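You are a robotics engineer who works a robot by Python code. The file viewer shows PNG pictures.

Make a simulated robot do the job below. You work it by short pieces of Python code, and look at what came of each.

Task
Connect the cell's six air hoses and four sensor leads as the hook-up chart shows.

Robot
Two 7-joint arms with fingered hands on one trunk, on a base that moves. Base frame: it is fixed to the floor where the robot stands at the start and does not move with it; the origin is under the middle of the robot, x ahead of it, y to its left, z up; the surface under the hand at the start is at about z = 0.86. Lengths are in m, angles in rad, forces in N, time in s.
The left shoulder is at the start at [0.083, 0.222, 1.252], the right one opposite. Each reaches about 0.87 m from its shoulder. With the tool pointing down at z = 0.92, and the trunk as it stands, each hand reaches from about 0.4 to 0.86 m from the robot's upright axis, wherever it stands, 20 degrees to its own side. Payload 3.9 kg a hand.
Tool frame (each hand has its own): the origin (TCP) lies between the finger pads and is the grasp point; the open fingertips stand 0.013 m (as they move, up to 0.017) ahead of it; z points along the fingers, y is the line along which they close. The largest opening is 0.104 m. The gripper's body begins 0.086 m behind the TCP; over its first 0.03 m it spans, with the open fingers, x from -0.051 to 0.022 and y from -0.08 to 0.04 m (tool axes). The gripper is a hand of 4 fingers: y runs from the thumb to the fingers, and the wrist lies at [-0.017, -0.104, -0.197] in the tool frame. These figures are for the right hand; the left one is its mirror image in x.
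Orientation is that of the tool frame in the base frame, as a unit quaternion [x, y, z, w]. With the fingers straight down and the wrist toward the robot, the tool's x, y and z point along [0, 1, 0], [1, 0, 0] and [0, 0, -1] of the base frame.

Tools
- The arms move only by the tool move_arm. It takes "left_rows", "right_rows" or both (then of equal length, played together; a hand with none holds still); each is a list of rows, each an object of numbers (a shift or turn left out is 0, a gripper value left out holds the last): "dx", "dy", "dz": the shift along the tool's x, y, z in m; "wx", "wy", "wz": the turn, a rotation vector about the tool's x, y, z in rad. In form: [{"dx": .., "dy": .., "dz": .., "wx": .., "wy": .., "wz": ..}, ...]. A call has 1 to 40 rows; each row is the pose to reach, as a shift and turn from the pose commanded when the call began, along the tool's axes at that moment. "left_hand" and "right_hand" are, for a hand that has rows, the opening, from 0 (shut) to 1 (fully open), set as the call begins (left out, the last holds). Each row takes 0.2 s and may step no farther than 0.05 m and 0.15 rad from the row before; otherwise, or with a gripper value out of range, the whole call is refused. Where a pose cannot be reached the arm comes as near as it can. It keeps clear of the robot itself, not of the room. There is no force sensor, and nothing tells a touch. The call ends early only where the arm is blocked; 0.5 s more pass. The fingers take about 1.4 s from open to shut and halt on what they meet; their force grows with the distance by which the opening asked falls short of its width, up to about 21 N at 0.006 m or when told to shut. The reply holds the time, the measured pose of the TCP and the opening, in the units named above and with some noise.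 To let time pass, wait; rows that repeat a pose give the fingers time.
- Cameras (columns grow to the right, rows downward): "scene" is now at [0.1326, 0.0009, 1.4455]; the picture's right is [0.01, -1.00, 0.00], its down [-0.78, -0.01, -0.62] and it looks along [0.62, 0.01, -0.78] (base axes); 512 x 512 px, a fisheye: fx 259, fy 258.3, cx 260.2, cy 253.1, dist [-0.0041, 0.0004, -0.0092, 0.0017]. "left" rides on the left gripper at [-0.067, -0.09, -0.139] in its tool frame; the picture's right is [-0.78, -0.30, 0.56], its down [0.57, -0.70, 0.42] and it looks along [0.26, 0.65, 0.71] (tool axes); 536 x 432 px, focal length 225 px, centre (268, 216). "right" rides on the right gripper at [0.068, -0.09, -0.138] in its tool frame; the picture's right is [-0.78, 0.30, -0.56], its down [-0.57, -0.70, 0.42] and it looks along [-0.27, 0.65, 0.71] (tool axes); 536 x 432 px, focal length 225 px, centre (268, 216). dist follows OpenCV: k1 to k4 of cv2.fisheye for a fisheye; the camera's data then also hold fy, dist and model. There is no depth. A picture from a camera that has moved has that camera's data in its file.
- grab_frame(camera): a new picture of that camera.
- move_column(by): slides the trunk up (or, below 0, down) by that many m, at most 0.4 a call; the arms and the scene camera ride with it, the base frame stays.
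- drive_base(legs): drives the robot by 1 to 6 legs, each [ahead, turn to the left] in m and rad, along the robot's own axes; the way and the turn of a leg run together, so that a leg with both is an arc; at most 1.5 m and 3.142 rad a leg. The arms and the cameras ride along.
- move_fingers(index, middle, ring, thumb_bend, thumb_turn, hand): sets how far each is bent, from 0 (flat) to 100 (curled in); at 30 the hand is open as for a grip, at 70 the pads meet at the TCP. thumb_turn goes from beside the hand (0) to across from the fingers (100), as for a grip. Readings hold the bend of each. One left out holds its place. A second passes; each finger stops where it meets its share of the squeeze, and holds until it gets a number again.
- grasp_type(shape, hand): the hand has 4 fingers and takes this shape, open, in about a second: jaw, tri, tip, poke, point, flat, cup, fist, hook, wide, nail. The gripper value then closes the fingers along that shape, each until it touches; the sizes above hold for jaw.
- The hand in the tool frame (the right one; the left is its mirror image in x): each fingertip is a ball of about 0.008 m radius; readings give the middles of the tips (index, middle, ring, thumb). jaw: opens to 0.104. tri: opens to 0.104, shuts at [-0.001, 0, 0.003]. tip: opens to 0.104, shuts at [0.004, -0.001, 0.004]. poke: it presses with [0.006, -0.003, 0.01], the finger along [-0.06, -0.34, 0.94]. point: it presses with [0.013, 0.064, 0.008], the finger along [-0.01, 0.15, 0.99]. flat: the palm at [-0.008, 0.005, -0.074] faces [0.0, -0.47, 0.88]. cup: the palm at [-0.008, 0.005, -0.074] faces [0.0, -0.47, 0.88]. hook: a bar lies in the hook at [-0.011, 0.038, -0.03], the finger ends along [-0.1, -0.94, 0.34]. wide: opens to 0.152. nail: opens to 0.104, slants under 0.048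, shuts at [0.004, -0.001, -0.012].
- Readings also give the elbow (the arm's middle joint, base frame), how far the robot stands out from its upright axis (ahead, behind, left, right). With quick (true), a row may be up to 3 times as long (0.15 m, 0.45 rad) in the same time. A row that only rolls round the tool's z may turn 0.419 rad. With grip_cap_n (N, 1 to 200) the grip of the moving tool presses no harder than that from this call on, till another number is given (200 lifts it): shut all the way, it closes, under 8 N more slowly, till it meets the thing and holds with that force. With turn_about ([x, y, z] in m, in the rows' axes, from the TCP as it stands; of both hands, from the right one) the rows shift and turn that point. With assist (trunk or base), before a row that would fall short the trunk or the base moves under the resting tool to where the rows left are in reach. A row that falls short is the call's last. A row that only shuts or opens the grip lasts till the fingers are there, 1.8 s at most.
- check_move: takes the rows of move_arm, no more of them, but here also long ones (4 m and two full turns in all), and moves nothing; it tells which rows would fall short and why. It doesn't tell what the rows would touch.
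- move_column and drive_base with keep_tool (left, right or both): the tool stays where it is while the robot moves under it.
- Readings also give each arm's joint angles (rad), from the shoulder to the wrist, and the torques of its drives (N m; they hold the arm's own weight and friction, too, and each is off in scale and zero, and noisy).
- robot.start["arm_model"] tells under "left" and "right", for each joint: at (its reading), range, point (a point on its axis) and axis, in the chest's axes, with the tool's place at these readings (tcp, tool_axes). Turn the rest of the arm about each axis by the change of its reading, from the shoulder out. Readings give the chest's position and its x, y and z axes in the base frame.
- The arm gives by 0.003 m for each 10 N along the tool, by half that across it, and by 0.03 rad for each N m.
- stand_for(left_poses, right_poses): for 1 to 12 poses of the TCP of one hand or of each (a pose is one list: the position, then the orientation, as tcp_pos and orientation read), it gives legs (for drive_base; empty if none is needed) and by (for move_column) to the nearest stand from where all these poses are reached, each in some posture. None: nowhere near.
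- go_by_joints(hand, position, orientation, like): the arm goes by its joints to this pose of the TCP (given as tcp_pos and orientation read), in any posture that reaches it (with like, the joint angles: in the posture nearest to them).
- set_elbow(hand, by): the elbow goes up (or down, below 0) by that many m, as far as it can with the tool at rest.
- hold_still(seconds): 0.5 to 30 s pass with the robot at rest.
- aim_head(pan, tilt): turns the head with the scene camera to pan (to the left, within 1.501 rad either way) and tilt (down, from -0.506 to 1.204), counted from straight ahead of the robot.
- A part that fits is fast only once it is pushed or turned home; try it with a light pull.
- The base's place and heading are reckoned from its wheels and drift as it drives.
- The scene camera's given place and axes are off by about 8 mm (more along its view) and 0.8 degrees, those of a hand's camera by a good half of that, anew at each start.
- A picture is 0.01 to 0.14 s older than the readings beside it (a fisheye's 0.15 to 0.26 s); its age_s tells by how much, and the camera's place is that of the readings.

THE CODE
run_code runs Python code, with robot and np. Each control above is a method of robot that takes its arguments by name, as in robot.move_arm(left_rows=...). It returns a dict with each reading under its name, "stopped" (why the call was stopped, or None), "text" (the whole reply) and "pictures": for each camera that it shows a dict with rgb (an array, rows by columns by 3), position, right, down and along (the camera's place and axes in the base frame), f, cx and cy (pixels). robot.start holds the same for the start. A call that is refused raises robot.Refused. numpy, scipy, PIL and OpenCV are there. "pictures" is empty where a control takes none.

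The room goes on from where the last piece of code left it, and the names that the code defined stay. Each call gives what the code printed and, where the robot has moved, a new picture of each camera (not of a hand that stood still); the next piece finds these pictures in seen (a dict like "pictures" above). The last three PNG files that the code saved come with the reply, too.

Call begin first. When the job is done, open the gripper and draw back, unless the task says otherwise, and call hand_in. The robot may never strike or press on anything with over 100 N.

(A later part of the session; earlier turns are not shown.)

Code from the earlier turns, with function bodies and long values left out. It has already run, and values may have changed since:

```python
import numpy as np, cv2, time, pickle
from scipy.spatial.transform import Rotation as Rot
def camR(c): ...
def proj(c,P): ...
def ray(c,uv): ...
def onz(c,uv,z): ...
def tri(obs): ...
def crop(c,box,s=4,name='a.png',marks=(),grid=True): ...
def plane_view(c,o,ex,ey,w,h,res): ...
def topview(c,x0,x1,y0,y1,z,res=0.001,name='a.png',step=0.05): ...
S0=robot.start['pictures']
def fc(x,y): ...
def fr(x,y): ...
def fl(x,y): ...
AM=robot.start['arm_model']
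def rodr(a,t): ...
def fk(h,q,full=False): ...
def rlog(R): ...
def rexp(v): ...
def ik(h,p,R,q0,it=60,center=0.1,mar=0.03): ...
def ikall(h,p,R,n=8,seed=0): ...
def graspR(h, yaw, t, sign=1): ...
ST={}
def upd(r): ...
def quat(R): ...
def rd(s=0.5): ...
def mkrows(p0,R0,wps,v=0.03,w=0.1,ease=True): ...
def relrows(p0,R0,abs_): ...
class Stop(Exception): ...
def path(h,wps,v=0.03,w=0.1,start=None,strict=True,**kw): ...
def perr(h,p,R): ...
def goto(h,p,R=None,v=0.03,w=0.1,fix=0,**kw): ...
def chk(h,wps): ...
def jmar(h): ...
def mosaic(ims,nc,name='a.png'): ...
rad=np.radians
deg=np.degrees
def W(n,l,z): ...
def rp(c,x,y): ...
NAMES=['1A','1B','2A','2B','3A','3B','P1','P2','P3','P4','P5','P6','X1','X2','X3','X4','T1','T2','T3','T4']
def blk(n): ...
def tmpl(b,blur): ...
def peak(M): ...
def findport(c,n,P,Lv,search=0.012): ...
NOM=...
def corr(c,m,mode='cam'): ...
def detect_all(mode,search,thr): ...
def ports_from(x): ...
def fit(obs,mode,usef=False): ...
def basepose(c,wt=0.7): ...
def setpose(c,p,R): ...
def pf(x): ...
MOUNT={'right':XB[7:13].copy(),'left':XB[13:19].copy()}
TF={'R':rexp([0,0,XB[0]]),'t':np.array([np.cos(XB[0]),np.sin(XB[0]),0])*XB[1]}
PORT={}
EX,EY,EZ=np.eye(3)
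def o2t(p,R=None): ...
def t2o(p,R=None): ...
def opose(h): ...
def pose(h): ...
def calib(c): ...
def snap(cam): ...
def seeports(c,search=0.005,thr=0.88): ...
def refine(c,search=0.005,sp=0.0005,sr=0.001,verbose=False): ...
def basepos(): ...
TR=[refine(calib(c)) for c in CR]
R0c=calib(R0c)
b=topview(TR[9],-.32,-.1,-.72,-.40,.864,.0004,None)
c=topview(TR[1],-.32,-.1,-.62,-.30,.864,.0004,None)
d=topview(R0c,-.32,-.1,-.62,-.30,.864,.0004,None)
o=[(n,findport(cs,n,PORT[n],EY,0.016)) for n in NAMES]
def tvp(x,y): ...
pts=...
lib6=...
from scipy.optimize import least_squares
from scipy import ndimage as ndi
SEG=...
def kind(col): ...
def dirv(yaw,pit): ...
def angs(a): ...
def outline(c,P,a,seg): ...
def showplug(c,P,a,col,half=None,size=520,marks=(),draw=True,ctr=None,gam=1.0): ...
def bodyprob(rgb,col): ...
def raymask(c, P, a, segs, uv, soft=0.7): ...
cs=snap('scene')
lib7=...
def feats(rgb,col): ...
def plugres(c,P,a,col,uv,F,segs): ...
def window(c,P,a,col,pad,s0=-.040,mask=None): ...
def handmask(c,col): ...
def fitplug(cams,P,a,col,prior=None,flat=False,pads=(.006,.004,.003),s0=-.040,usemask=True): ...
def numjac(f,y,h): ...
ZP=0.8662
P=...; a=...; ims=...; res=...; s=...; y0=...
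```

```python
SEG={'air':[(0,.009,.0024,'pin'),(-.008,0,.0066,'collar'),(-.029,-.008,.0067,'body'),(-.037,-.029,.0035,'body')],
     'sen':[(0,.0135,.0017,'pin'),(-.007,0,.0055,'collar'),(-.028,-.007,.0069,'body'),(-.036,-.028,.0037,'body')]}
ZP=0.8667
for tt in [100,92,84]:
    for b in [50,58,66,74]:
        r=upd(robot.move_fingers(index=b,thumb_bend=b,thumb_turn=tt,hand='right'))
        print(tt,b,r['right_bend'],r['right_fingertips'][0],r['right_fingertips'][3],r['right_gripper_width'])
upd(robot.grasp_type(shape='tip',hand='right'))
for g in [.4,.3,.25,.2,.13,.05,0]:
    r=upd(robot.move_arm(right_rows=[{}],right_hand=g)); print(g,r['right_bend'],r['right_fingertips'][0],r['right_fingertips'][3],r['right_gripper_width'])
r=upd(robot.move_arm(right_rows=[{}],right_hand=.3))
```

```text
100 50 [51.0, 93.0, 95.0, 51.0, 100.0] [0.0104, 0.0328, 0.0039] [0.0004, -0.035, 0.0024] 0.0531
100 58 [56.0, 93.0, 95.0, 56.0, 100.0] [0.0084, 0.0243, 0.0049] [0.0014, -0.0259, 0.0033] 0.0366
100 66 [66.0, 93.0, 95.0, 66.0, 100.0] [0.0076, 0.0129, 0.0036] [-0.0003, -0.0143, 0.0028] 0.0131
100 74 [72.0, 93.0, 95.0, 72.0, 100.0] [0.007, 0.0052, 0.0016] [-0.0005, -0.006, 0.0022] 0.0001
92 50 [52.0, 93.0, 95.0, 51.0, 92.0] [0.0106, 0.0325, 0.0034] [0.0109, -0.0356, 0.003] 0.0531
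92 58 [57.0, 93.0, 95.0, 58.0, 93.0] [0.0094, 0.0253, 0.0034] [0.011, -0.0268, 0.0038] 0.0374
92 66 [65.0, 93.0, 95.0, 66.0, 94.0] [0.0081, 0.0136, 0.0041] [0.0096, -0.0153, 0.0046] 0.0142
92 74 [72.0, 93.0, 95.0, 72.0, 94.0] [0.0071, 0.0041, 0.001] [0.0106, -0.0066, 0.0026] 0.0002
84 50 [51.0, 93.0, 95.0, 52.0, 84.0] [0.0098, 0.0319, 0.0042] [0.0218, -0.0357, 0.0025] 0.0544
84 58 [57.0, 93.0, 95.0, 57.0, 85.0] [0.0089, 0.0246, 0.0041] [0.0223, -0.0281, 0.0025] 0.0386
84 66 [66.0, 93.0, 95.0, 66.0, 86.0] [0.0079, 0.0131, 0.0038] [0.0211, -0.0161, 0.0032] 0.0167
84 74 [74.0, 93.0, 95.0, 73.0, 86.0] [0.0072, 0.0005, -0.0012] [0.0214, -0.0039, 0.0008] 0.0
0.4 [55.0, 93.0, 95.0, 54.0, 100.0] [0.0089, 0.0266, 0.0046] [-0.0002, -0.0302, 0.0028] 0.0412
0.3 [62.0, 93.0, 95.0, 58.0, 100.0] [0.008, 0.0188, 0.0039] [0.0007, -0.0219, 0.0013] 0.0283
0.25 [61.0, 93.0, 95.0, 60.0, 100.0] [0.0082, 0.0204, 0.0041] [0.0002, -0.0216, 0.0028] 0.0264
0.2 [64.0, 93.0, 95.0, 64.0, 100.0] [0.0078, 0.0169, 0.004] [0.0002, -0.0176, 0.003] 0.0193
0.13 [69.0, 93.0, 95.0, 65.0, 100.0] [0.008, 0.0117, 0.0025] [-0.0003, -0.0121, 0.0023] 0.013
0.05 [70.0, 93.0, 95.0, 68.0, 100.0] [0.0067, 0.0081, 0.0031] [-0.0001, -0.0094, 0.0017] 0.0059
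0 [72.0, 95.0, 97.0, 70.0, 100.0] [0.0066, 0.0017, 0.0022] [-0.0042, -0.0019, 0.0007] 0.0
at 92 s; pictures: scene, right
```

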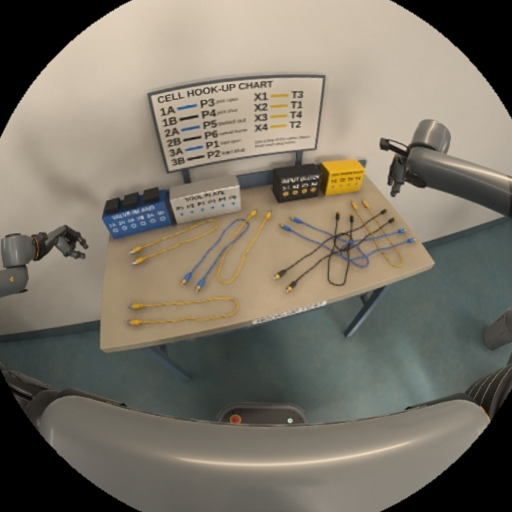

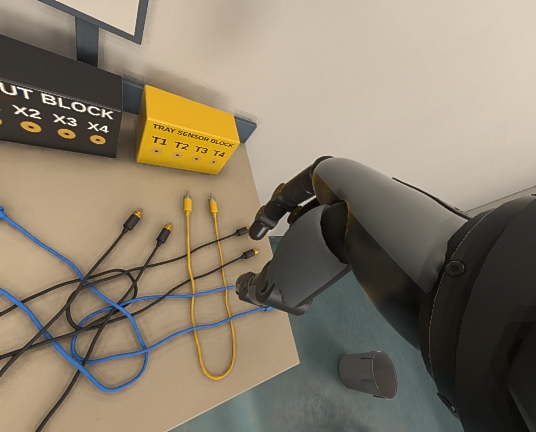

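```python
PC={'right':np.array([.0078,-.0005,.0038]),'left':np.array([-.0078,-.0005,.0038])}
def pinchpose(h,G,yaw,t):
    R=graspR(h,yaw,t); return np.array(G,float)-R@PC[h],R
def tochest(p,R,b,cz):
    B=rexp([0,0,b[2]]); return B.T@(np.array(p)-[b[0],b[1],cz]),B.T@R
def reach(h,p,R,b=None,cz=None,n=3):
    if b is None: b=basepos()
    if cz is None: cz=ST['chest position'][2]
    s=ikall(h,*tochest(p,R,b,cz),n); return s[0] if s else (0,None)
T_=rad(28)
for cz in [1.25,1.15]:
  for b in [basepos(),(-.72,-.1,rad(-16)),(-.72,-.2,0),(-.70,-.1,rad(-30)),(-.7,-.25,rad(-16)),(-.66,-.05,rad(-45)),(-.7,-.2,rad(-30))]:
    out=[]
    for n in ['T4','T1','X1','P6']:
        m,q=reach('right',*pinchpose('right',PORT[n]-[.02,0,0],0,T_),b,cz); out.append('%.2f(%s)'%(m,'-' if q is None else '%.1f'%q[3]))
    m,q=reach('right',*pinchpose('right',[-.083,-.526,.868],rad(-5),T_),b,cz); out.append('%.2f'%m)
    print(cz,np.round(b,2),out)
```

```text
1.25 [-0.76  0.   -0.29] ['0.00(-)', '0.00(-)', '0.43(0.5)', '0.00(-)', '0.60']
1.25 [-0.72 -0.1  -0.28] ['0.78(0.8)', '0.68(0.9)', '0.41(0.8)', '0.00(-)', '0.63']
1.25 [-0.72 -0.2   0.  ] ['0.55(1.3)', '0.42(1.3)', '0.32(1.0)', '0.00(-)', '0.42']
1.25 [-0.7  -0.1  -0.52] ['0.31(0.3)', '0.42(0.6)', '0.00(-)', '0.00(-)', '0.56']
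1.25 [-0.7  -0.25 -0.28] ['0.56(1.1)', '0.47(1.0)', '0.00(-)', '0.00(-)', '0.42']
1.25 [-0.66 -0.05 -0.79] ['0.00(-)', '0.00(-)', '0.00(-)', '0.00(-)', '0.38']
1.25 [-0.7  -0.2  -0.52] ['0.42(0.6)', '0.28(0.6)', '0.00(-)', '0.00(-)', '0.43']
1.15 [-0.76  0.   -0.29] ['0.00(-)', '0.61(0.6)', '0.56(0.8)', '0.00(-)', '0.72']
1.15 [-0.72 -0.1  -0.28] ['0.66(1.1)', '0.48(1.2)', '0.31(1.1)', '0.00(-)', '0.42']
1.15 [-0.72 -0.2   0.  ] ['0.41(1.6)', '0.31(1.6)', '0.21(1.4)', '0.00(-)', '0.32']
1.15 [-0.7  -0.1  -0.52] ['0.65(0.8)', '0.57(0.9)', '0.28(0.8)', '0.00(-)', '0.50']
1.15 [-0.7  -0.25 -0.28] ['0.37(1.3)', '0.26(1.2)', '0.26(0.8)', '0.00(-)', '0.25']
1.15 [-0.66 -0.05 -0.79] ['0.00(-)', '0.34(0.6)', '0.11(0.7)', '0.00(-)', '0.53']
1.15 [-0.7  -0.2  -0.52] ['0.57(0.9)', '0.43(0.9)', '0.00(-)', '0.00(-)', '0.36']
at 92 s; pictures: none, as the robot has not moved
```

```python
for cz in [1.2,1.28]:
  for bx in [-.72,-.76,-.8]:
    b=(bx,-.19,0); out=[]
    for h,n in [('right','T4'),('right','X1'),('right','P6'),('left','P6'),('left','P1'),('left','1A')]:
        m,q=reach(h,*pinchpose(h,PORT[n]-[.015,0,0],0,T_),b,cz,4); out.append('%s %.2f(%s)'%(n,m,'-' if q is None else '%.1f,j%d'%(q[3],1+np.argmin(np.minimum(q-AM[h]['range'][:,0],AM[h]['range'][:,1]-q)))))
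    print(cz,bx,out)
b=(-.75,-.19,0)
print(' '*22,' '.join('%4d'%y for y in range(-180,180,30)))
for G in [(-.1,-.5),(-.1,-.25),(-.1,0),(-.25,-.65),(-.25,-.4),(-.28,-.18),(-.25,.05)]:
    row=[]
    for yaw in range(-180,180,30):
        m,q=reach('right',*pinchpose('right',[G[0],G[1],.868],rad(yaw),T_),b,1.24,4); row.append('%4.2f'%m if m else '  - ')
    print('%-22s'%str(G),' '.join(row))
```

```text
1.2 -0.72 ['T4 0.49(1.4,j6)', 'X1 0.23(1.3,j2)', 'P6 0.00(-)', 'P6 0.26(1.0,j6)', 'P1 0.40(1.3,j6)', '1A 0.68(1.2,j6)']
1.2 -0.76 ['T4 0.57(1.2,j6)', 'X1 0.34(0.9,j6)', 'P6 0.00(-)', 'P6 0.37(0.7,j6)', 'P1 0.47(1.0,j6)', '1A 0.76(0.9,j6)']
1.2 -0.8 ['T4 0.68(0.9,j6)', 'X1 0.44(0.5,j7)', 'P6 0.00(-)', 'P6 0.00(-)', 'P1 0.56(0.8,j2)', '1A 0.57(0.6,j4)']
1.28 -0.72 ['T4 0.64(1.2,j6)', 'X1 0.40(0.9,j6)', 'P6 0.00(-)', 'P6 0.35(0.8,j2)', 'P1 0.50(1.1,j2)', '1A 0.76(1.0,j2)']
1.28 -0.76 ['T4 0.74(1.0,j6)', 'X1 0.40(0.6,j7)', 'P6 0.00(-)', 'P6 0.32(0.5,j7)', 'P1 0.53(0.8,j2)', '1A 0.68(0.7,j4)']
1.28 -0.8 ['T4 0.56(0.6,j4)', 'X1 0.00(-)', 'P6 0.00(-)', 'P6 0.00(-)', 'P1 0.45(0.5,j4)', '1A 0.44(0.5,j4)']
                       -180 -150 -120  -90  -60  -30    0   30   60   90  120  150
(-0.1, -0.5)             -    -    -    -  0.27 0.28 0.44 0.83 0.84 1.04 0.83   - 
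(-0.1, -0.25)            -    -    -    -    -  0.10 0.26 0.54 0.88 0.91 1.11   - 
(-0.1, 0)                -    -    -    -    -    -    -    -  0.39 0.60 0.53   - 
(-0.25, -0.65)           -    -  0.17 0.30 0.22 0.34 0.53 0.53 0.71 0.91 0.92 0.30
(-0.25, -0.4)          0.61 0.32 0.22 0.25   -  0.09 0.37 0.40 0.33 0.43 0.68 0.93
(-0.28, -0.18)         0.82 0.48 0.18   -    -    -  0.11 0.38 0.49 0.40 0.48 0.73
(-0.25, 0.05)            -    -    -    -    -    -    -  0.05 0.32 0.54 0.66 0.55
at 92 s; pictures: none, as the robot has not moved
```

```python
def b2t(p,R):
    x,y,t=basepos(); B=rexp([0,0,t]); return B@np.array(p,float)+[x,y,0],B@R
def home(h,z=1.15):
    s=1 if h=='left' else -1
    return b2t([0.53,s*0.27,z],graspR(h,-s*rad(70),rad(10)))
for h in ['left','right']:
    p,R=pose(h); print(chk(h,[(p+[0,0,.08],R),home(h)]))
    path(h,[(p+[0,0,.08],R),home(h)]); print(jmar(h),ST[h+'_elbow'])
print(ST['stands out'])
r=upd(robot.aim_head(pan=-1.2,tilt=0.9)); a=snap('scene')
r=upd(robot.aim_head(pan=1.2,tilt=0.9)); b=snap('scene')
r=upd(robot.aim_head(pan=0.0,tilt=0.895))
mosaic([b,a],2)
```

```text
left hand would fall short: row 3 (row 3: joint 2, 7 at its end (1 is at the shoulder); short by 0.099 m and 0.105 rad; another posture of the arm reaches the last pose; with assist the robot looks for a place from which the rows are in reach)
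left fingertips at the last pose, as now bent (base frame): [[0.542, 0.268, 1.148], [0.517, 0.288, 1.194], [0.507, 0.306, 1.198], [0.512, 0.265, 1.147]]
[ 1.12 -0.01  2.06  0.43  2.74  1.84  0.04] [0.1031, 0.39, 1.4881]
every row is in reach
right fingertips at the last pose, as now bent (base frame): [[0.549, -0.267, 1.147], [0.516, -0.285, 1.192], [0.506, -0.302, 1.197], [0.502, -0.26, 1.147]]
[1.33 0.72 1.   0.09 1.68 0.93 1.51] [0.1247, -0.49, 1.358]
[0.575, 0.235, 0.497, 0.568]
at 102 s; pictures: scene, right, left, a.png
```

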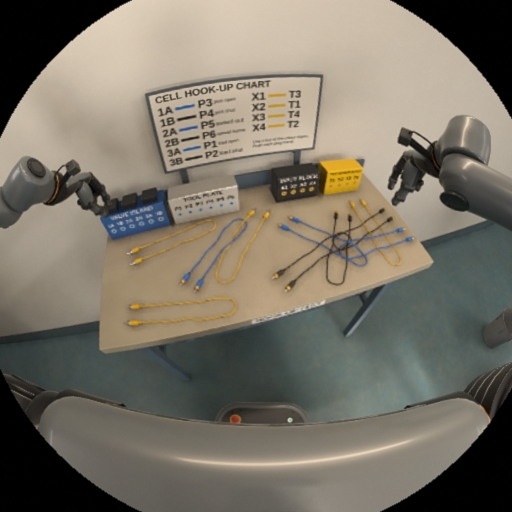

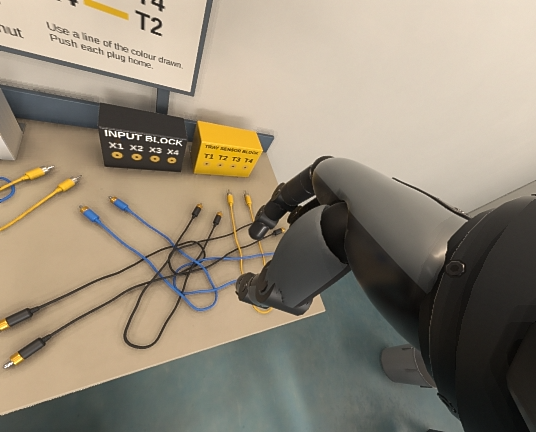

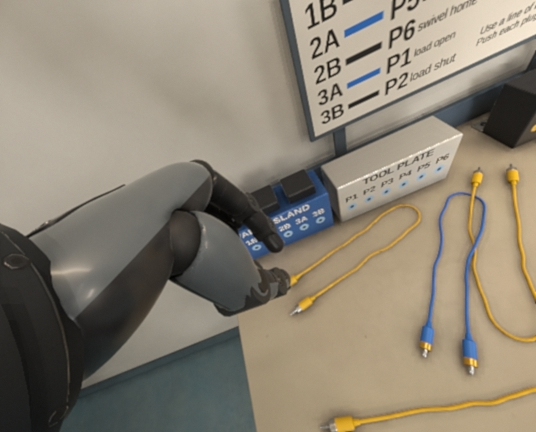

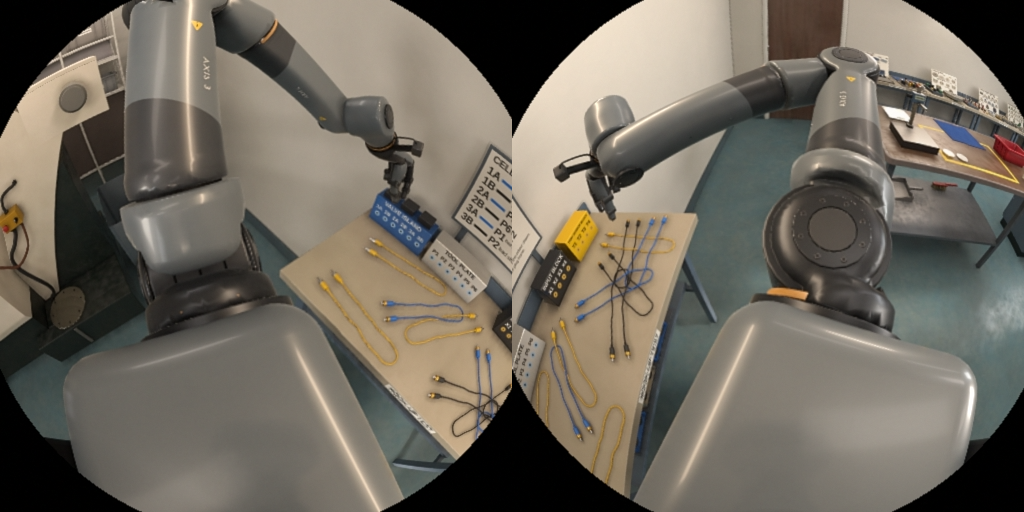

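```python
def jgo(h,p,R,like=None):
    po,Ro=t2o(p,R); kw={} if like is None else dict(like=[float(a) for a in like])
    r=upd(robot.go_by_joints(hand=h,position=[float(a) for a in po],orientation=quat(Ro),**kw))
    if r['stopped']: print('STOPPED',r['stopped']); raise Stop(r['stopped'])
    return r
def home(h,z=1.1):
    s=1 if h=='left' else -1
    return b2t([0.55,s*0.3,z],graspR(h,-s*rad(70),rad(20)))
for h in ['left','right']:
    s=ikall(h,*tochest(*home(h),basepos(),1.248),12)
    for m,q in s[:12:2]: print(h,round(m,2),q,fk(h,q,True)[3][3])
    print('now',ST[h+'_joint angles'])
```

```text
left 0.6 [ 0.239   1.5483 -0.0915  1.9181 -1.8023  1.0283 -2.1934] [0.1258 0.5091 0.0008]
left 0.59 [ 0.3763  1.7189 -0.3202  1.924  -1.692   0.8831 -2.1584] [0.1231 0.5058 0.0484]
left 0.29 [ 0.2732  0.6248  0.1016  2.2226  0.6139 -1.7004  0.85  ] [ 0.1776  0.3891 -0.2146]
left 0.19 [ 1.0273  1.8853 -1.156   2.3219  1.1174 -0.746   1.5019] [0.1133 0.4972 0.0936]
now [-0.033, 2.569, -0.506, 2.087, -0.124, 0.171, 2.955]
right 0.6 [ 0.2398  1.5481 -0.0924  1.9176 -1.8024  1.0282 -2.1939] [ 0.1259 -0.509   0.0007]
right 0.59 [ 0.3772  1.7185 -0.3211  1.9235 -1.6921  0.8829 -2.159 ] [ 0.1232 -0.5058  0.0483]
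right 0.29 [ 0.2732  0.6256  0.1009  2.2225  0.6141 -1.6998  0.8507] [ 0.1775 -0.3893 -0.2144]
right 0.19 [ 1.026   1.8852 -1.1548  2.3218  1.1171 -0.746   1.5019] [ 0.1134 -0.4972  0.0935]
now [1.641, 1.845, -1.569, 2.424, 1.187, -1.073, 1.492]
at 102 s; pictures: none, as the robot has not moved
```

```python
b=(-.74,-.19,0)
for nm,(p,R) in [('T4',pinchpose('right',PORT['T4']-[.02,0,0],0,T_)),('X1',pinchpose('right',PORT['X1']-[.02,0,0],0,T_)),('X1 back',pinchpose('right',PORT['X1']-[.12,0,-.05],0,T_)),('pick45',pinchpose('right',[-.15,-.35,.868],rad(45),T_)),('pick90',pinchpose('right',[-.15,-.3,.868],rad(90),T_)),('pick120',pinchpose('right',[-.28,-.2,.868],rad(120),T_))]:
    s=ikall('right',*tochest(p,R,b,1.248),16); seenq=[]
    for m,q in s:
        if all(np.abs(q-u).max()>0.5 for u in seenq): seenq.append(q); print(nm,round(m,2),q.round(2),fk('right',q,True)[3][3].round(2))
```

```text
T4 0.62 [ 0.57  0.45 -0.38  1.16 -0.16 -1.39  2.1 ] [ 0.26 -0.32 -0.2 ]
T4 0.46 [ 0.84  0.89 -1.13  1.3   0.45 -1.34  2.54] [ 0.28 -0.4  -0.11]
T4 0.43 [ 0.62  0.03  0.25  1.06 -0.73 -1.22  1.78] [ 0.27 -0.22 -0.22]
T4 0.38 [ 0.61 -0.02  0.56  1.34  2.4   1.21 -1.77] [ 0.26 -0.21 -0.22]
T4 0.15 [ 1.61 -0.25  2.27  1.42  1.46  0.36 -2.19] [ 0.35 -0.09 -0.03]
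T4 0.05 [ 1.24 -0.35  1.7   1.03 -1.82 -0.66  1.59] [ 0.32 -0.1  -0.11]
X1 0.65 [ 1.5   0.3  -1.82  0.74 -2.    1.36 -0.48] [ 0.38 -0.2  -0.02]
X1 0.36 [ 0.87  0.07 -0.77  0.89 -0.1  -1.64  2.49] [ 0.31 -0.19 -0.17]
X1 0.24 [ 0.77 -0.16  0.    1.08  2.34  1.56 -1.19] [ 0.29 -0.15 -0.19]
X1 0.23 [ 1.1   0.3  -1.31  1.04  0.49 -1.64  2.77] [ 0.35 -0.23 -0.12]
X1 0.15 [ 0.8  -0.25 -0.12  0.76 -0.81 -1.48  2.27] [ 0.28 -0.12 -0.18]
X1 back 0.53 [ 1.73  0.54 -1.93  1.38 -1.88  1.48 -0.16] [ 0.38 -0.25  0.07]
X1 back 0.2 [ 0.43 -0.19 -0.2   1.69  2.27  1.81 -1.39] [ 0.21 -0.15 -0.25]
X1 back 0.19 [ 0.46 -0.17 -0.44  1.41 -0.75 -1.81  2.13] [ 0.22 -0.15 -0.24]
X1 back 0.08 [ 1.8   0.54 -2.1   1.76  1.28 -1.43 -2.92] [ 0.37 -0.24  0.09]
pick45 0.67 [ 0.06  0.27 -0.46  1.83 -0.29 -1.18  1.54] [ 0.12 -0.29 -0.28]
pick45 0.62 [ 0.31  0.76 -0.85  1.89 -0.04 -1.21  2.04] [ 0.18 -0.4  -0.21]
pick45 0.18 [ 1.06  1.08 -1.43  1.83 -2.69  1.08 -0.79] [ 0.29 -0.43 -0.04]
pick45 0.03 [ 1.72  0.85 -2.52  1.95  0.25 -0.89 -2.97] [ 0.35 -0.34  0.08]
pick90 0.85 [ 1.14  1.11 -1.59  1.56 -2.01  0.27 -1.95] [ 0.29 -0.43 -0.02]
pick90 0.72 [ 0.18  0.38 -0.36  1.8   0.49 -1.02  0.64] [ 0.15 -0.32 -0.26]
pick90 0.71 [ 0.9   1.12 -1.5   1.81  0.34 -0.4   1.83] [ 0.26 -0.44 -0.06]
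pick90 0.68 [ 0.67  1.03 -0.97  1.55 -2.03  0.51 -2.32] [ 0.24 -0.44 -0.11]
pick90 0.07 [ 0.22 -0.34  0.17  1.73  0.14 -1.27  0.01] [ 0.15 -0.13 -0.26]
pick90 0.06 [ 1.86  0.68 -2.51  1.78  2.81  0.4   0.25] [ 0.36 -0.29  0.11]
pick120 0.5 [ 1.05  1.09 -1.73  2.02  0.41 -0.27  1.53] [ 0.28 -0.43 -0.05]
pick120 0.48 [ 0.1   0.46 -0.56  2.03  0.73 -1.1   0.34] [ 0.13 -0.34 -0.26]
pick120 0.45 [ 0.64  1.02 -1.23  2.07  0.77 -0.54  0.95] [ 0.23 -0.44 -0.12]
pick120 0.44 [ 1.59  0.91 -2.13  1.76 -2.07 -0.03 -1.85] [ 0.34 -0.36  0.05]
pick120 0.2 [ 1.84  0.71 -2.37  2.02  2.56  0.35  0.04] [ 0.36 -0.29  0.1 ]
pick120 0.2 [ 0.85  1.05 -1.33  1.74 -1.65  0.39 -2.8 ] [ 0.26 -0.43 -0.08]
pick120 0.08 [ 0.02  0.15 -0.13  1.76 -2.36  1.27  2.92] [ 0.11 -0.26 -0.29]
at 102 s; pictures: none, as the robot has not moved
```

```python
QH=[0.27,0.62,0.0,2.1,0.6,-1.6,0.85]
for h in ['left','right']:
    jgo(h,*home(h,1.08),like=QH); print(ST[h+'_joint angles'],ST[h+'_elbow'])
print(ST['stands out'],ST['chest position'])
x,y,t=basepos(); tx,ty=-.74,-.19
a=np.arctan2(ty-y,tx-x); d=np.hypot(ty-y,tx-x); print(deg(a-t),d,deg(-a))
if min(ST['left_elbow'][2],ST['right_elbow'][2])>0.97:
    r=upd(robot.drive_base(legs=[[0,float(a-t)],[float(d),0],[0,float(-a)]])); print(r['stopped'],basepos())
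```

```text
[0.126, 1.021, -0.003, 2.257, 0.817, -1.388, 1.093] [0.1294, 0.4684, 1.1086]
[0.127, 1.012, -0.007, 2.257, 0.81, -1.389, 1.094] [0.1319, -0.467, 1.1039]
[0.595, 0.235, 0.549, 0.547] [-0.0002, 0.0004, 1.2504]
-66.4429729090044 0.1930111140313357 83.009189911901
None (np.float64(-0.7333697654360694), np.float64(-0.19255469164299113), np.float64(0.030864968699587207))
at 118 s; pictures: scene, right, left
```

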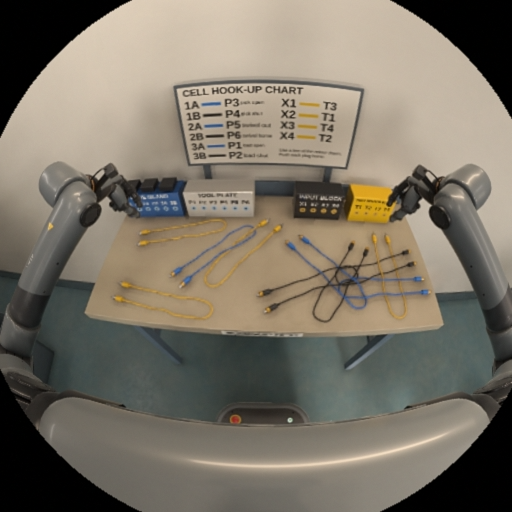

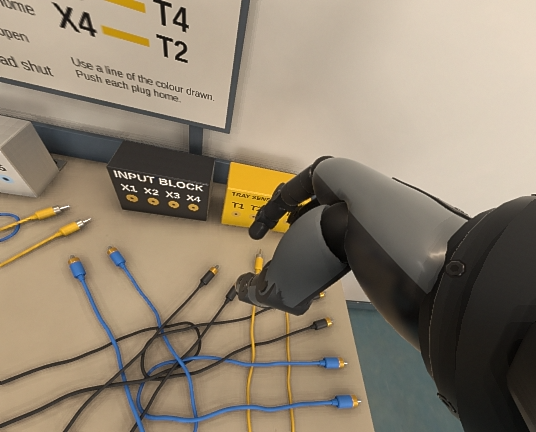

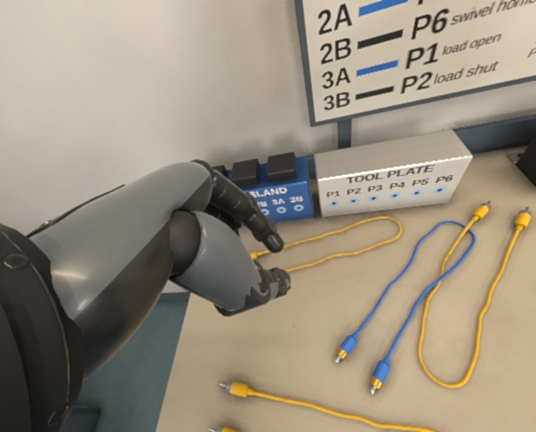

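```python
def recal(c):
    r=dict(c['raw']); r['rgb']=c['rgb']; return calib(r)
def relocal(cams,search=0.014,thr=0.85):
    for sr in (search,0.005):
        cams=[recal(c) for c in cams]; O=[seeports(c,sr,thr) for c in cams]
        ctr=np.array([0,-.19,0])
        def res(x):
            Q=rexp([0,0,x[2]]); out=[]
            for k,(c,o) in enumerate(zip(cams,O)):
                d=x[3+6*k:9+6*k]; cc=setpose(c,c['position']+d[:3],rexp(d[3:])@camR(c))
                out+=[(proj(cc,Q@(PORT[n]-ctr)+ctr+[x[0],x[1],0])[0]-uv)/0.1 for n,uv,_,_ in o]+[d[:3]/.0005,d[3:]/.001]
            return np.concatenate(out)
        s=least_squares(res,np.zeros(3+6*len(cams)),x_scale=.001,loss='soft_l1',f_scale=3); x=s.x
        print([[a[0] for a in o] for o in O],(x[:3]*1000).round(1),'cost %.1f'%s.cost)
        Q=rexp([0,0,x[2]]); TF['t']=TF['R']@(ctr-Q@ctr+[x[0],x[1],0])+TF['t']; TF['R']=TF['R']@Q
    return [recal(c) for c in cams]
rd(); a,b=snap('right'),snap('left')
for c in (a,b): print([(n,(d*1000).round(1)) for n,_,_,d in seeports(c,.015,.85)])
a,b=relocal([a,b]); print(basepos())
cs=snap('scene')
mosaic([crop(c,(0,100,536,330),2,None,[proj(c,P)[0] for P in PORT.values() if (P-c['position'])@c['along']>0.05]) for c in (a,b)],1)
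topview(cs,-.42,0.1,-.75,.38,.864,.0008,'c.png')
```

```text
[('X1', array([0. , 4.3, 4.3])), ('X2', array([0. , 4.7, 4.4])), ('X3', array([0. , 5.1, 4.6])), ('X4', array([0. , 5.7, 4.8])), ('T1', array([0. , 6.7, 4.5]))]
[('3A', array([0. , 6.7, 1.5])), ('3B', array([0. , 6.9, 1.6])), ('P1', array([0. , 7.2, 1.8])), ('P2', array([0. , 7.4, 2.1])), ('P3', array([0. , 7.7, 2.3])), ('P4', array([0. , 8. , 2.6])), ('P5', array([0. , 8.4, 2.9])), ('P6', array([0. , 8.8, 3.1]))]
[['X1', 'X2', 'X3', 'X4', 'T1'], ['3A', '3B', 'P1', 'P2', 'P3', 'P4', 'P5', 'P6']] [2.8 6.7 4.2] cost 3.1
[['X1', 'X2', 'X3', 'X4', 'T1'], ['3A', '3B', 'P1', 'P2', 'P3', 'P4', 'P5', 'P6']] [ 0. -0.  0.] cost 3.1
(np.float64(-0.7361703502880705), np.float64(-0.1961872646124803), np.float64(0.02669364145522447))
at 118 s; pictures: scene, a.png, c.png
```

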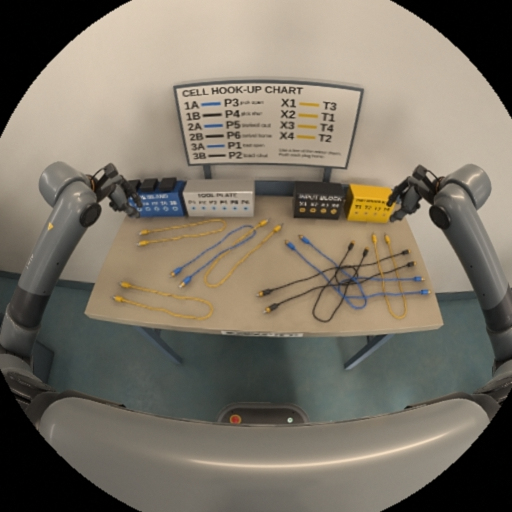

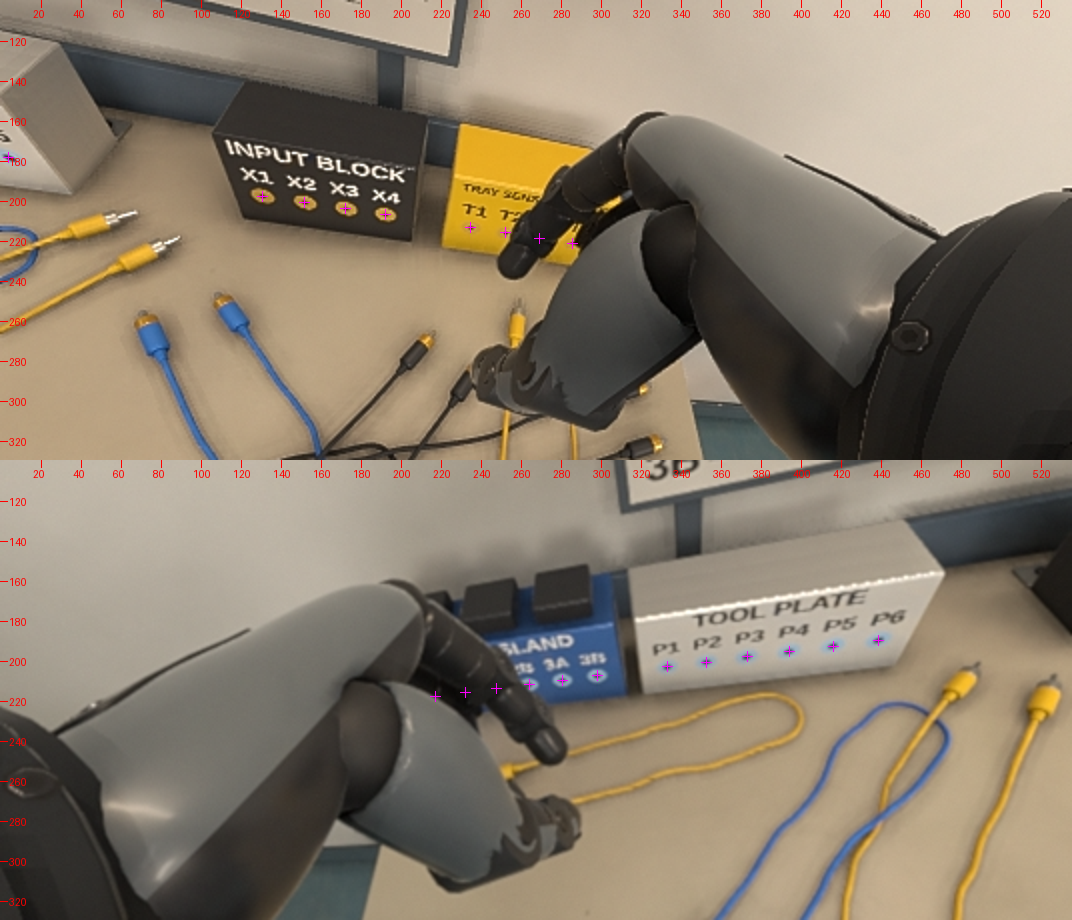

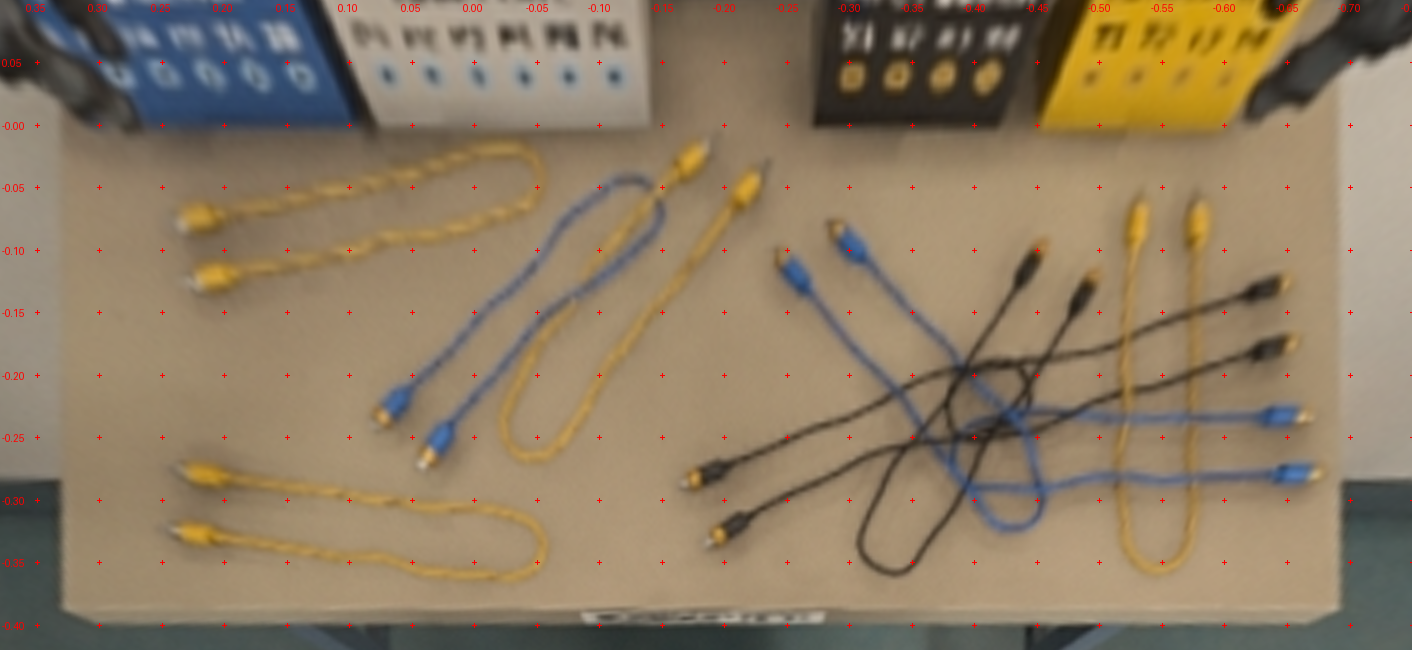

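```python
def fingers(h,b,tb=None,tt=94):
    return upd(robot.move_fingers(index=b,thumb_bend=b if tb is None else tb,thumb_turn=tt,hand=h))
def tips(h):
    f=np.array(ST[h+'_fingertips']); return f[0],f[3]
SG=-0.019
h='right'
fingers(h,57)
P=np.array([-.0645,-.578,ZP]); yaw=rad(-1)
p,R=pinchpose(h,P+SG*dirv(yaw,0)+[0,0,.05],yaw,T_)
print(chk(h,[(p+[-.05,0,.05],R),(p,R),(p-[0,0,.05],R)]))
path(h,[(p+[-.05,0,.05],R),(p,R)]); rd(); print(ST['right_joint angles'],jmar(h),tips(h))
c=refine(snap(h),verbose=True)
P,a,e=fitplug([c],P,dirv(yaw,0),'y',flat=True); print(P,deg(angs(a)),e)
tp,tR=pose(h)
mosaic([showplug(c,P,a,'y',half=.07,size=700,marks=[tp+tR@f for f in tips(h)])],1)
```

```text
every row is in reach
right fingertips at the last pose, as now bent (base frame): [[0.825, -0.376, 0.868], [0.778, -0.36, 0.903], [0.757, -0.362, 0.901], [0.809, -0.325, 0.868]]
[0.349, 0.621, -0.407, 1.569, -0.079, -1.566, 2.182] [1.5  1.02 2.16 0.94 2.78 0.44 0.82] (array([0.0087, 0.0256, 0.0041]), array([ 0.0082, -0.0277,  0.0022]))
refine right ['T1', 'T2', 'T3', 'T4'] [ 0.  -0.8  0.3 -0.  -0.2 -1.3] res 0.06
[-0.0868 -0.5909  0.8667] [-73.5095   0.0096] 0.3362635816656918
at 123 s; pictures: scene, right, a.png
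```

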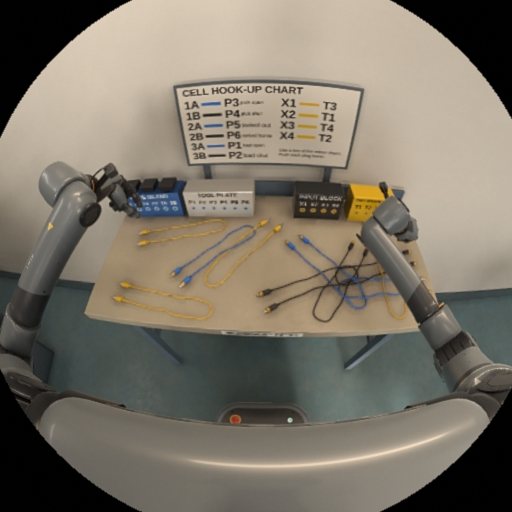

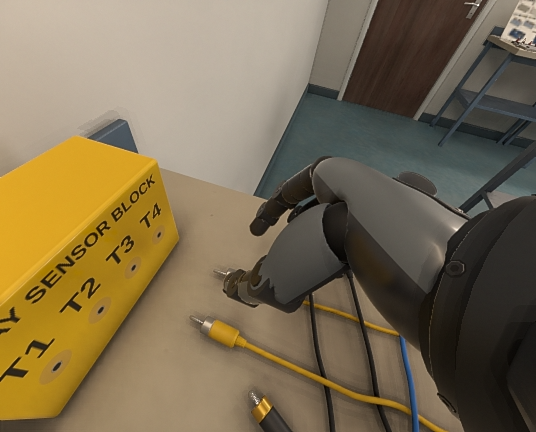

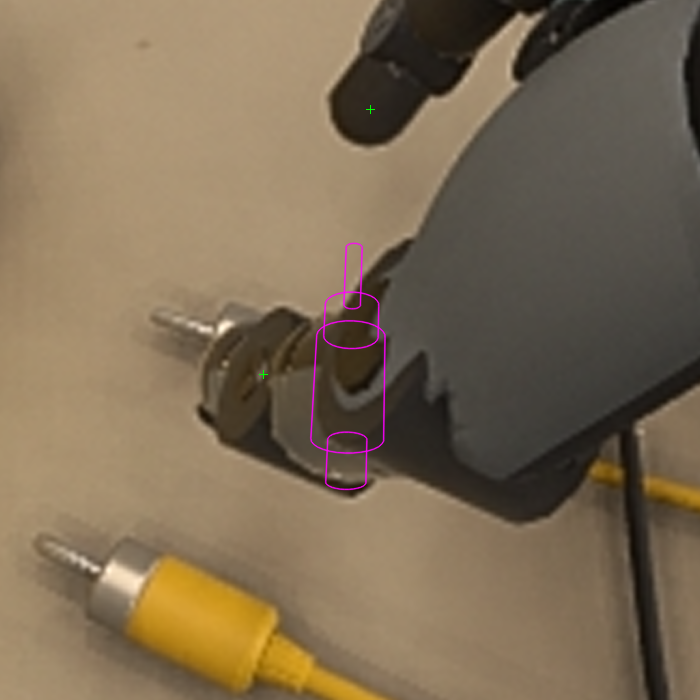

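```python
def handmask(c,col):
    f=c['rgb'].astype(np.float32); r,g,b=f[...,0],f[...,1],f[...,2]
    if col=='k': return c.get('hmask')
    m=((f.max(-1)<100)&(b-r<22))|((f.max(-1)<135)&(np.abs(r-b)<12))
    m=ndi.binary_dilation(ndi.binary_opening(m,iterations=2),iterations=1)
    if c.get('hmask') is not None: m=m|c['hmask']
    return m
def hoverpose(h,P,yaw,t,sg=None,sign=1):
    a=dirv(yaw,0); R=graspR(h,yaw,t,sign); G=P+(SG if sg is None else sg)*a
    up=R@(NOM[h][0]-PC[h]); up/=np.linalg.norm(up)
    f=R[:,0]*(1 if h=='right' else -1); f[2]=0; f/=np.linalg.norm(f)
    return G+up*0.045-f*0.035-R@PC[h],R
P=np.array([-.0645,-.578,ZP]); yaw=rad(-1)
goto(h,*hoverpose(h,P,yaw,T_)); rd()
c=refine(snap(h),verbose=True)
P,a,e=fitplug([c],P,dirv(yaw,0),'y',flat=True); print(P,deg(angs(a)),e)
tp,tR=pose(h)
mosaic([showplug(c,P,a,'y',half=.06,size=700,marks=[tp+tR@f for f in tips(h)])],1)
```

```text
refine right ['T2', 'T3', 'T4'] [-0.1  0.  -0.2  0.4  0.2 -0.4] res 0.06
[-0.0651 -0.5764  0.8667] [-1.593  -0.0126] 0.0680358005919986
at 125 s; pictures: scene, right, a.png
```

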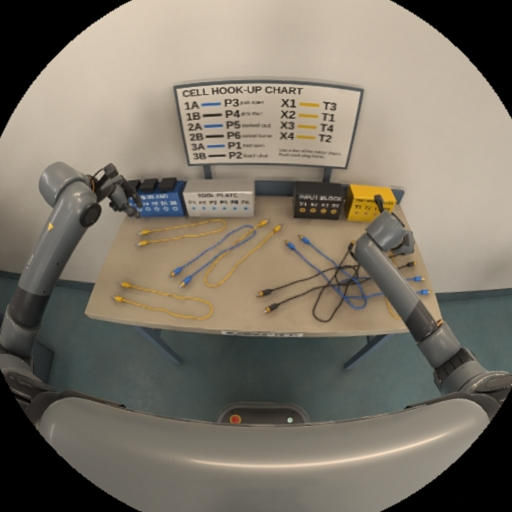

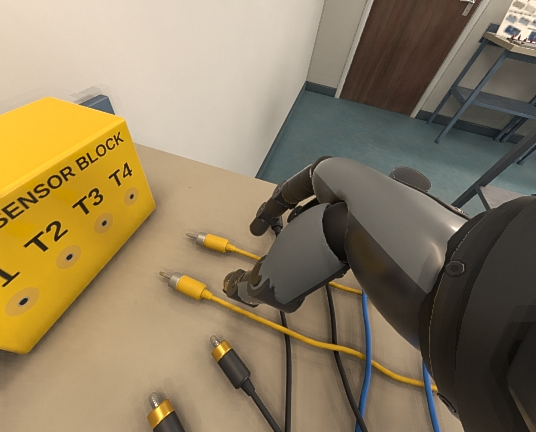

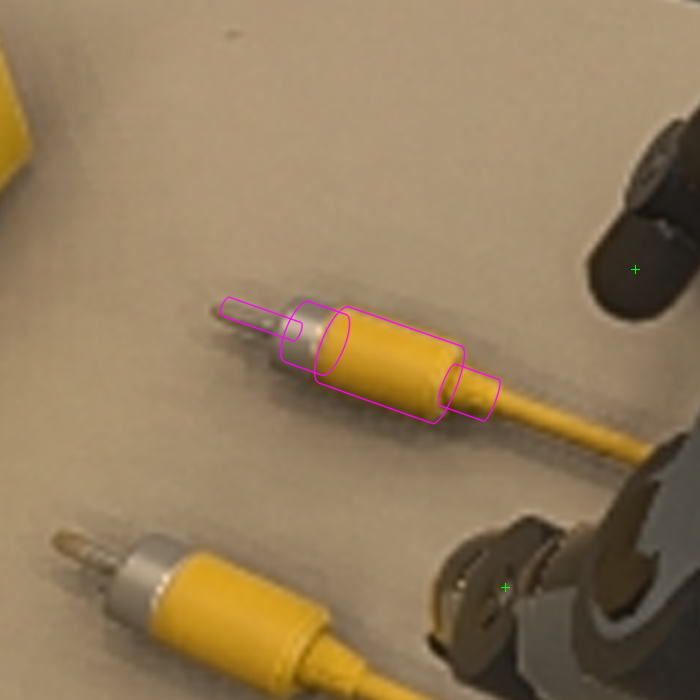

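```python
SEG['sen']=[(0,.014,.0017,'pin'),(-.008,0,.0058,'collar'),(-.029,-.008,.0068,'body'),(-.037,-.029,.0037,'body')]
lib8='''
HS=np.array([[.008,.016,.003,.009],[.008,-.016,.003,.009],[.01,.03,-.025,.012],[.012,.037,-.05,.013],[.013,.035,-.075,.015],[-.035,.03,-.075,.016],[-.033,.012,-.035,.011],[-.011,.012,-.033,.011],
 [.01,-.032,-.022,.012],[.01,-.045,-.045,.016],[.005,-.045,-.08,.024],[-.015,0,-.095,.036],[-.015,-.045,-.125,.048],[-.017,-.075,-.16,.052],[-.017,-.104,-.197,.06],[.07,-.097,-.148,.028]])
def spheres(h,p,R,elbow=None):
    S=HS.copy()
    if h=='left': S[:,0]*=-1
    S[:,:3]=p+S[:,:3]@R.T
    if elbow is not None:
        w=S[14,:3]; S=np.vstack([S]+[np.r_[w+(elbow-w)*k,.055+.01*k] for k in (.2,.4,.6,.8,1)])
    return S
BOX=[([-.385,-.70,.82],[.14,.33,.86]),([0,.095,.86],[.09,.315,.985]),([0,-.14,.86],[.09,.08,.965]),([0,-.42,.86],[.09,-.27,.965]),([0,-.60,.86],[.09,-.45,.965]),([.09,-1.5,0],[.5,1.5,2])]
def envclear(S):
    d=[np.linalg.norm(np.maximum(0,np.maximum(np.array(lo)-S[:,:3],S[:,:3]-np.array(hi))),axis=1)-S[:,3] for lo,hi in BOX]
    return np.min(d,0)
def sclear(A,B): return (np.linalg.norm(A[:,None,:3]-B[None,:,:3],axis=2)-A[:,None,3]-B[None,:,3]).min()
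def losclear(a,b,S):
    d=b-a; t=np.clip((S[:,:3]-a)@d/(d@d),0,1); return (np.linalg.norm(a+t[:,None]*d-S[:,:3],axis=1)-S[:,3]).min()
def elbowpos(h,q):
    b=basepos(); return rexp([0,0,b[2]])@fk(h,q,True)[3][3]+[b[0],b[1],ST['chest position'][2]]
def curS(h): return spheres(h,*pose(h),o2t(ST[h+'_elbow']))
def toolcam(h,p,R):
    cp=p+R@NOM[h][0]; cR=R@NOM[h][1]; m=MOUNT[h]
    return setpose(dict(f=225.3,cx=268.,cy=216.),cp+cR@m[:3],cR@rexp(m[3:]))
def other(h): return 'left' if h=='right' else 'right'
def findobs(o,tg,WS,wcam,n=4000,seed=0,top=25,q0=None):
    # o: observing hand; tg: points to see; WS: spheres of the working arm; wcam: place of the working camera
    rg=np.random.default_rng(seed); s=1 if o=='left' else -1; C=[]; T=np.mean(tg,0)
    w=(T-wcam)/np.linalg.norm(T-wcam)
    for i in range(n):
        R=graspR(o,-s*rad(rg.uniform(40,170)),rad(rg.uniform(0,70)))@rexp([rg.uniform(-.5,.9),0,0])
        az=s*rad(rg.uniform(95,170)); el=rad(rg.uniform(8,50)); d=rg.uniform(.18,.42)
        cp=T+d*dirv(az,el); p=cp-R@NOM[o][0]; c=toolcam(o,p,R)
        if ((np.array(tg)-c['position'])@c['along']).min()<.1: continue
        uv=proj(c,tg); u=uv[:,0] if o=='left' else 536-uv[:,0]
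        if u.max()>505 or uv[:,1].min()<25 or uv[:,1].max()>405: continue
        if not np.all((u>305)|((uv[:,1]<150)&(u>40))): continue
        S=spheres(o,p,R)
        if envclear(S).min()<.04 or sclear(S,WS)<.05: continue
        if min(losclear(c['position'],t,WS) for t in tg)<.002: continue
        v=(T-c['position'])/d; sn=np.linalg.norm(np.cross(v,w))
        C.append((sn/((T-c['position'])@c['along']+d),p,R,d,deg(np.arcsin(sn))))
    C.sort(key=lambda a:-a[0]); out=[]
    for sc,p,R,d,an in C[:top*6]:
        q,e,m=ik(o,*tochest(p,R,basepos(),ST['chest position'][2]),ST[o+'_joint angles'] if q0 is None else q0)
        if e>1e-3 or m<.25: continue
        S=spheres(o,p,R,elbowpos(o,q))
        if envclear(S).min()<.04 or sclear(S,WS)<.05: continue
        out.append((p,R,q,d,an,m))
        if len(out)>=4: break
    return out
'''
open('lib8.py','w').write(lib8); exec(lib8)
pi_,Ri=pinchpose('right',PORT['T4']-[.035,0,0],0,T_)
q=ik('right',*tochest(pi_,Ri,basepos(),1.25),ST['right_joint angles'])[0]
WS=spheres('right',pi_,Ri,elbowpos('right',q))
t0=time.time(); O=findobs('left',[PORT['T4'],PORT['T4']-[.018,0,0]],WS,pi_+Ri@NOM['right'][0],20000)
for o in O: print(o[0],o[0]+o[1]@NOM['left'][0],o[2].round(2),np.round(o[3:],2))
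print(time.time()-t0)
```

```text
[-0.1084 -0.258   0.9137] [-0.1456 -0.2316  1.0854] [ 0.93  0.42 -0.97  1.35  1.06 -0.97  0.97] [ 0.41 31.54  0.82]
[-0.081  -0.2314  0.9646] [-0.1321 -0.2549  1.1331] [ 1.18  0.45 -1.12  1.3   1.07 -1.15  0.97] [ 0.42 23.92  0.85]
[-0.1007 -0.3273  0.9566] [-0.1273 -0.2486  1.1137] [ 0.8   0.31 -0.87  1.42  0.84 -0.83  1.65] [ 0.41 26.76  0.71]
[-0.0943 -0.2679  0.9724] [-0.1132 -0.2823  1.1485] [ 1.24  0.39 -1.13  1.24  1.2  -1.19  1.2 ] [ 0.4  19.65  0.79]
2.7530112266540527
at 125 s; pictures: none, as the robot has not moved
```

```python
def findobs(o,tg,WS,wcam,n=4000,seed=0,ntry=200,q0=None,nout=4,azr=(95,175),mmin=.25):
    rg=np.random.default_rng(seed); s=1 if o=='left' else -1; C=[]; T=np.mean(tg,0)
    w=(T-wcam)/np.linalg.norm(T-wcam); c0=toolcam(o,np.zeros(3),np.eye(3))
    for i in range(n):
        az=s*rad(rg.uniform(*azr)); el=rad(rg.uniform(5,45)); d=rg.uniform(.18,.42); v=-dirv(az,el); cp=T-d*v
        if min(losclear(cp,t,WS) for t in tg)<.0: continue
        u=rg.uniform(60,480); vv=rg.uniform(50,390)
        if not (u>320 or vv<135): continue
        r=ray(c0,(u if o=='left' else 536-u,vv)); ax=np.cross(r,v); R=rexp(v*rg.uniform(-np.pi,np.pi))@rexp(ax/np.linalg.norm(ax)*np.arccos(r@v))
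        if (R@[0,.6,.8])[0]<-.1: continue
        p=cp-R@c0['position']; S=spheres(o,p,R)
        if envclear(S).min()<.035 or sclear(S,WS)<.05: continue
        sn=np.linalg.norm(np.cross(v,w))
        C.append((sn/d,p,R,d,deg(np.arcsin(sn)),u,vv))
    C.sort(key=lambda a:-a[0]); out=[]
    for sc,p,R,d,an,u,vv in C[:ntry]:
        q,e,m=ik(o,*tochest(p,R,basepos(),ST['chest position'][2]),ST[o+'_joint angles'] if q0 is None else q0)
        if e>1e-3 or m<mmin: continue
        S=spheres(o,p,R,elbowpos(o,q))
        if envclear(S).min()<.035 or sclear(S,WS)<.05: continue
        out.append((p,R,q,d,an,m,u,vv))
        if len(out)>=nout: break
    print(len(C),'candidates')
    return out
t0=time.time(); O=findobs('left',[PORT['T4'],PORT['T4']-[.014,0,0]],WS,pi_+Ri@NOM['right'][0],30000,ntry=600,nout=8)
for o in O: print(o[0],o[0]+o[1]@NOM['left'][0],o[2].round(2),np.round(o[3:],2))
print(time.time()-t0)
```

```text
199 candidates
[-0.034  -0.3604  1.0281] [-0.136  -0.2462  0.938 ] [ 0.87  0.06 -0.9   0.7   0.03  0.78 -0.16] [  0.36  51.4    0.46 448.   196.6 ]
[-0.0539 -0.3678  1.0195] [-0.1749 -0.2561  0.9527] [ 0.96  0.08 -1.19  0.65  0.52  0.91  0.26] [  0.37  49.35   0.48 434.21 308.41]
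[-0.0245 -0.3619  1.0796] [-0.0472 -0.2228  0.9714] [ 1.09  0.04 -1.12  0.43  0.11  1.06 -0.79] [  0.36  48.1    0.4  419.97  93.12]
[ 0.0025 -0.3355  1.0303] [-0.1456 -0.2562  0.9725] [ 0.69 -0.06 -0.58  0.97 -0.55  0.13 -0.11] [  0.36  45.64   0.34 397.3   79.87]
[-0.101  -0.3387  1.0441] [-0.1374 -0.2019  0.9367] [ 1.31  0.45 -1.74  1.05 -2.02 -0.9   1.7 ] [  0.4   52.36   0.82 389.39 118.89]
[-0.0695 -0.3448  1.0802] [-0.0737 -0.2091  0.9655] [ 1.4   0.29 -1.84  0.68 -2.14 -1.17  2.05] [  0.38  48.78   0.64 428.66  83.65]
[-0.0328 -0.3203  1.0137] [-0.1969 -0.2683  0.9697] [ 0.49 -0.13 -0.49  1.15 -0.76  0.05  0.17] [  0.37  46.84   0.27 425.06 108.03]
[-0.112  -0.3672  0.9733] [-0.1298 -0.1944  0.9357] [ 1.03  0.27 -1.31  0.8  -0.21  0.92 -0.15] [  0.4   52.52   0.67 354.58 284.78]
2.181520938873291
at 125 s; pictures: none, as the robot has not moved
```

```python
def simpath(h,wps,verbose=True,skip=2):
    p0,R0=pose(h); q=np.array(ST[h+'_joint angles']); OS=curS(other(h)); b=basepos(); mc=1;mo=1;mm=9;me=0
    for p,R in mkrows(p0,R0,wps,.03,.1):
        q,e,m=ik(h,*tochest(p,R,b,ST['chest position'][2]),q,it=16,center=.03)
        S=spheres(h,p,R,elbowpos(h,q)); mc=min(mc,envclear(S[skip:]).min()); mo=min(mo,sclear(S,OS)); mm=min(mm,m); me=max(me,e)
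    if verbose: print('sim %s: env %.3f other %.3f jmar %.2f err %.4f'%(h,mc,mo,mm,me),q.round(2))
    return mc,mo,mm,me
def safepath(h,wps,env=0.004,oth=0.025,**kw):
    mc,mo,mm,me=simpath(h,wps,False); t=chk(h,wps).split('\n')[0]
    if mc<env or mo<oth or not t.startswith('every row'):
        simpath(h,wps); print(t); raise Stop('path refused')
    return path(h,wps,**kw)
po,Ro=O[1][0],O[1][1]
wps=[(po+[-.1,.25,.1],Ro),(po+[0,0,.03],Ro),(po,Ro)]
simpath('left',wps); print(chk('left',wps))
safepath('left',wps,env=.03); rd(); print(ST['left_joint angles'])
cl=refine(snap('left'),verbose=True)
crop(cl,(336,200,536,400),6,'a.png')
```

```text
sim left: env 0.051 other 0.072 jmar 0.17 err 0.0000 [ 0.97  0.09 -1.21  0.66  0.55  0.91  0.25]
every row is in reach
left fingertips at the last pose, as now bent (base frame): [[0.78, -0.156, 1.029], [0.757, -0.105, 1.028], [0.764, -0.086, 1.032], [0.785, -0.141, 1.003]]
[0.976, 0.103, -1.239, 0.684, 0.583, 0.901, 0.236]
refine left ['T1', 'T2', 'T3', 'T4'] [ 0.1  0.4  0.5  0.2 -0.3 -0.3] res 0.11
at 133 s; pictures: scene, left, a.png
```

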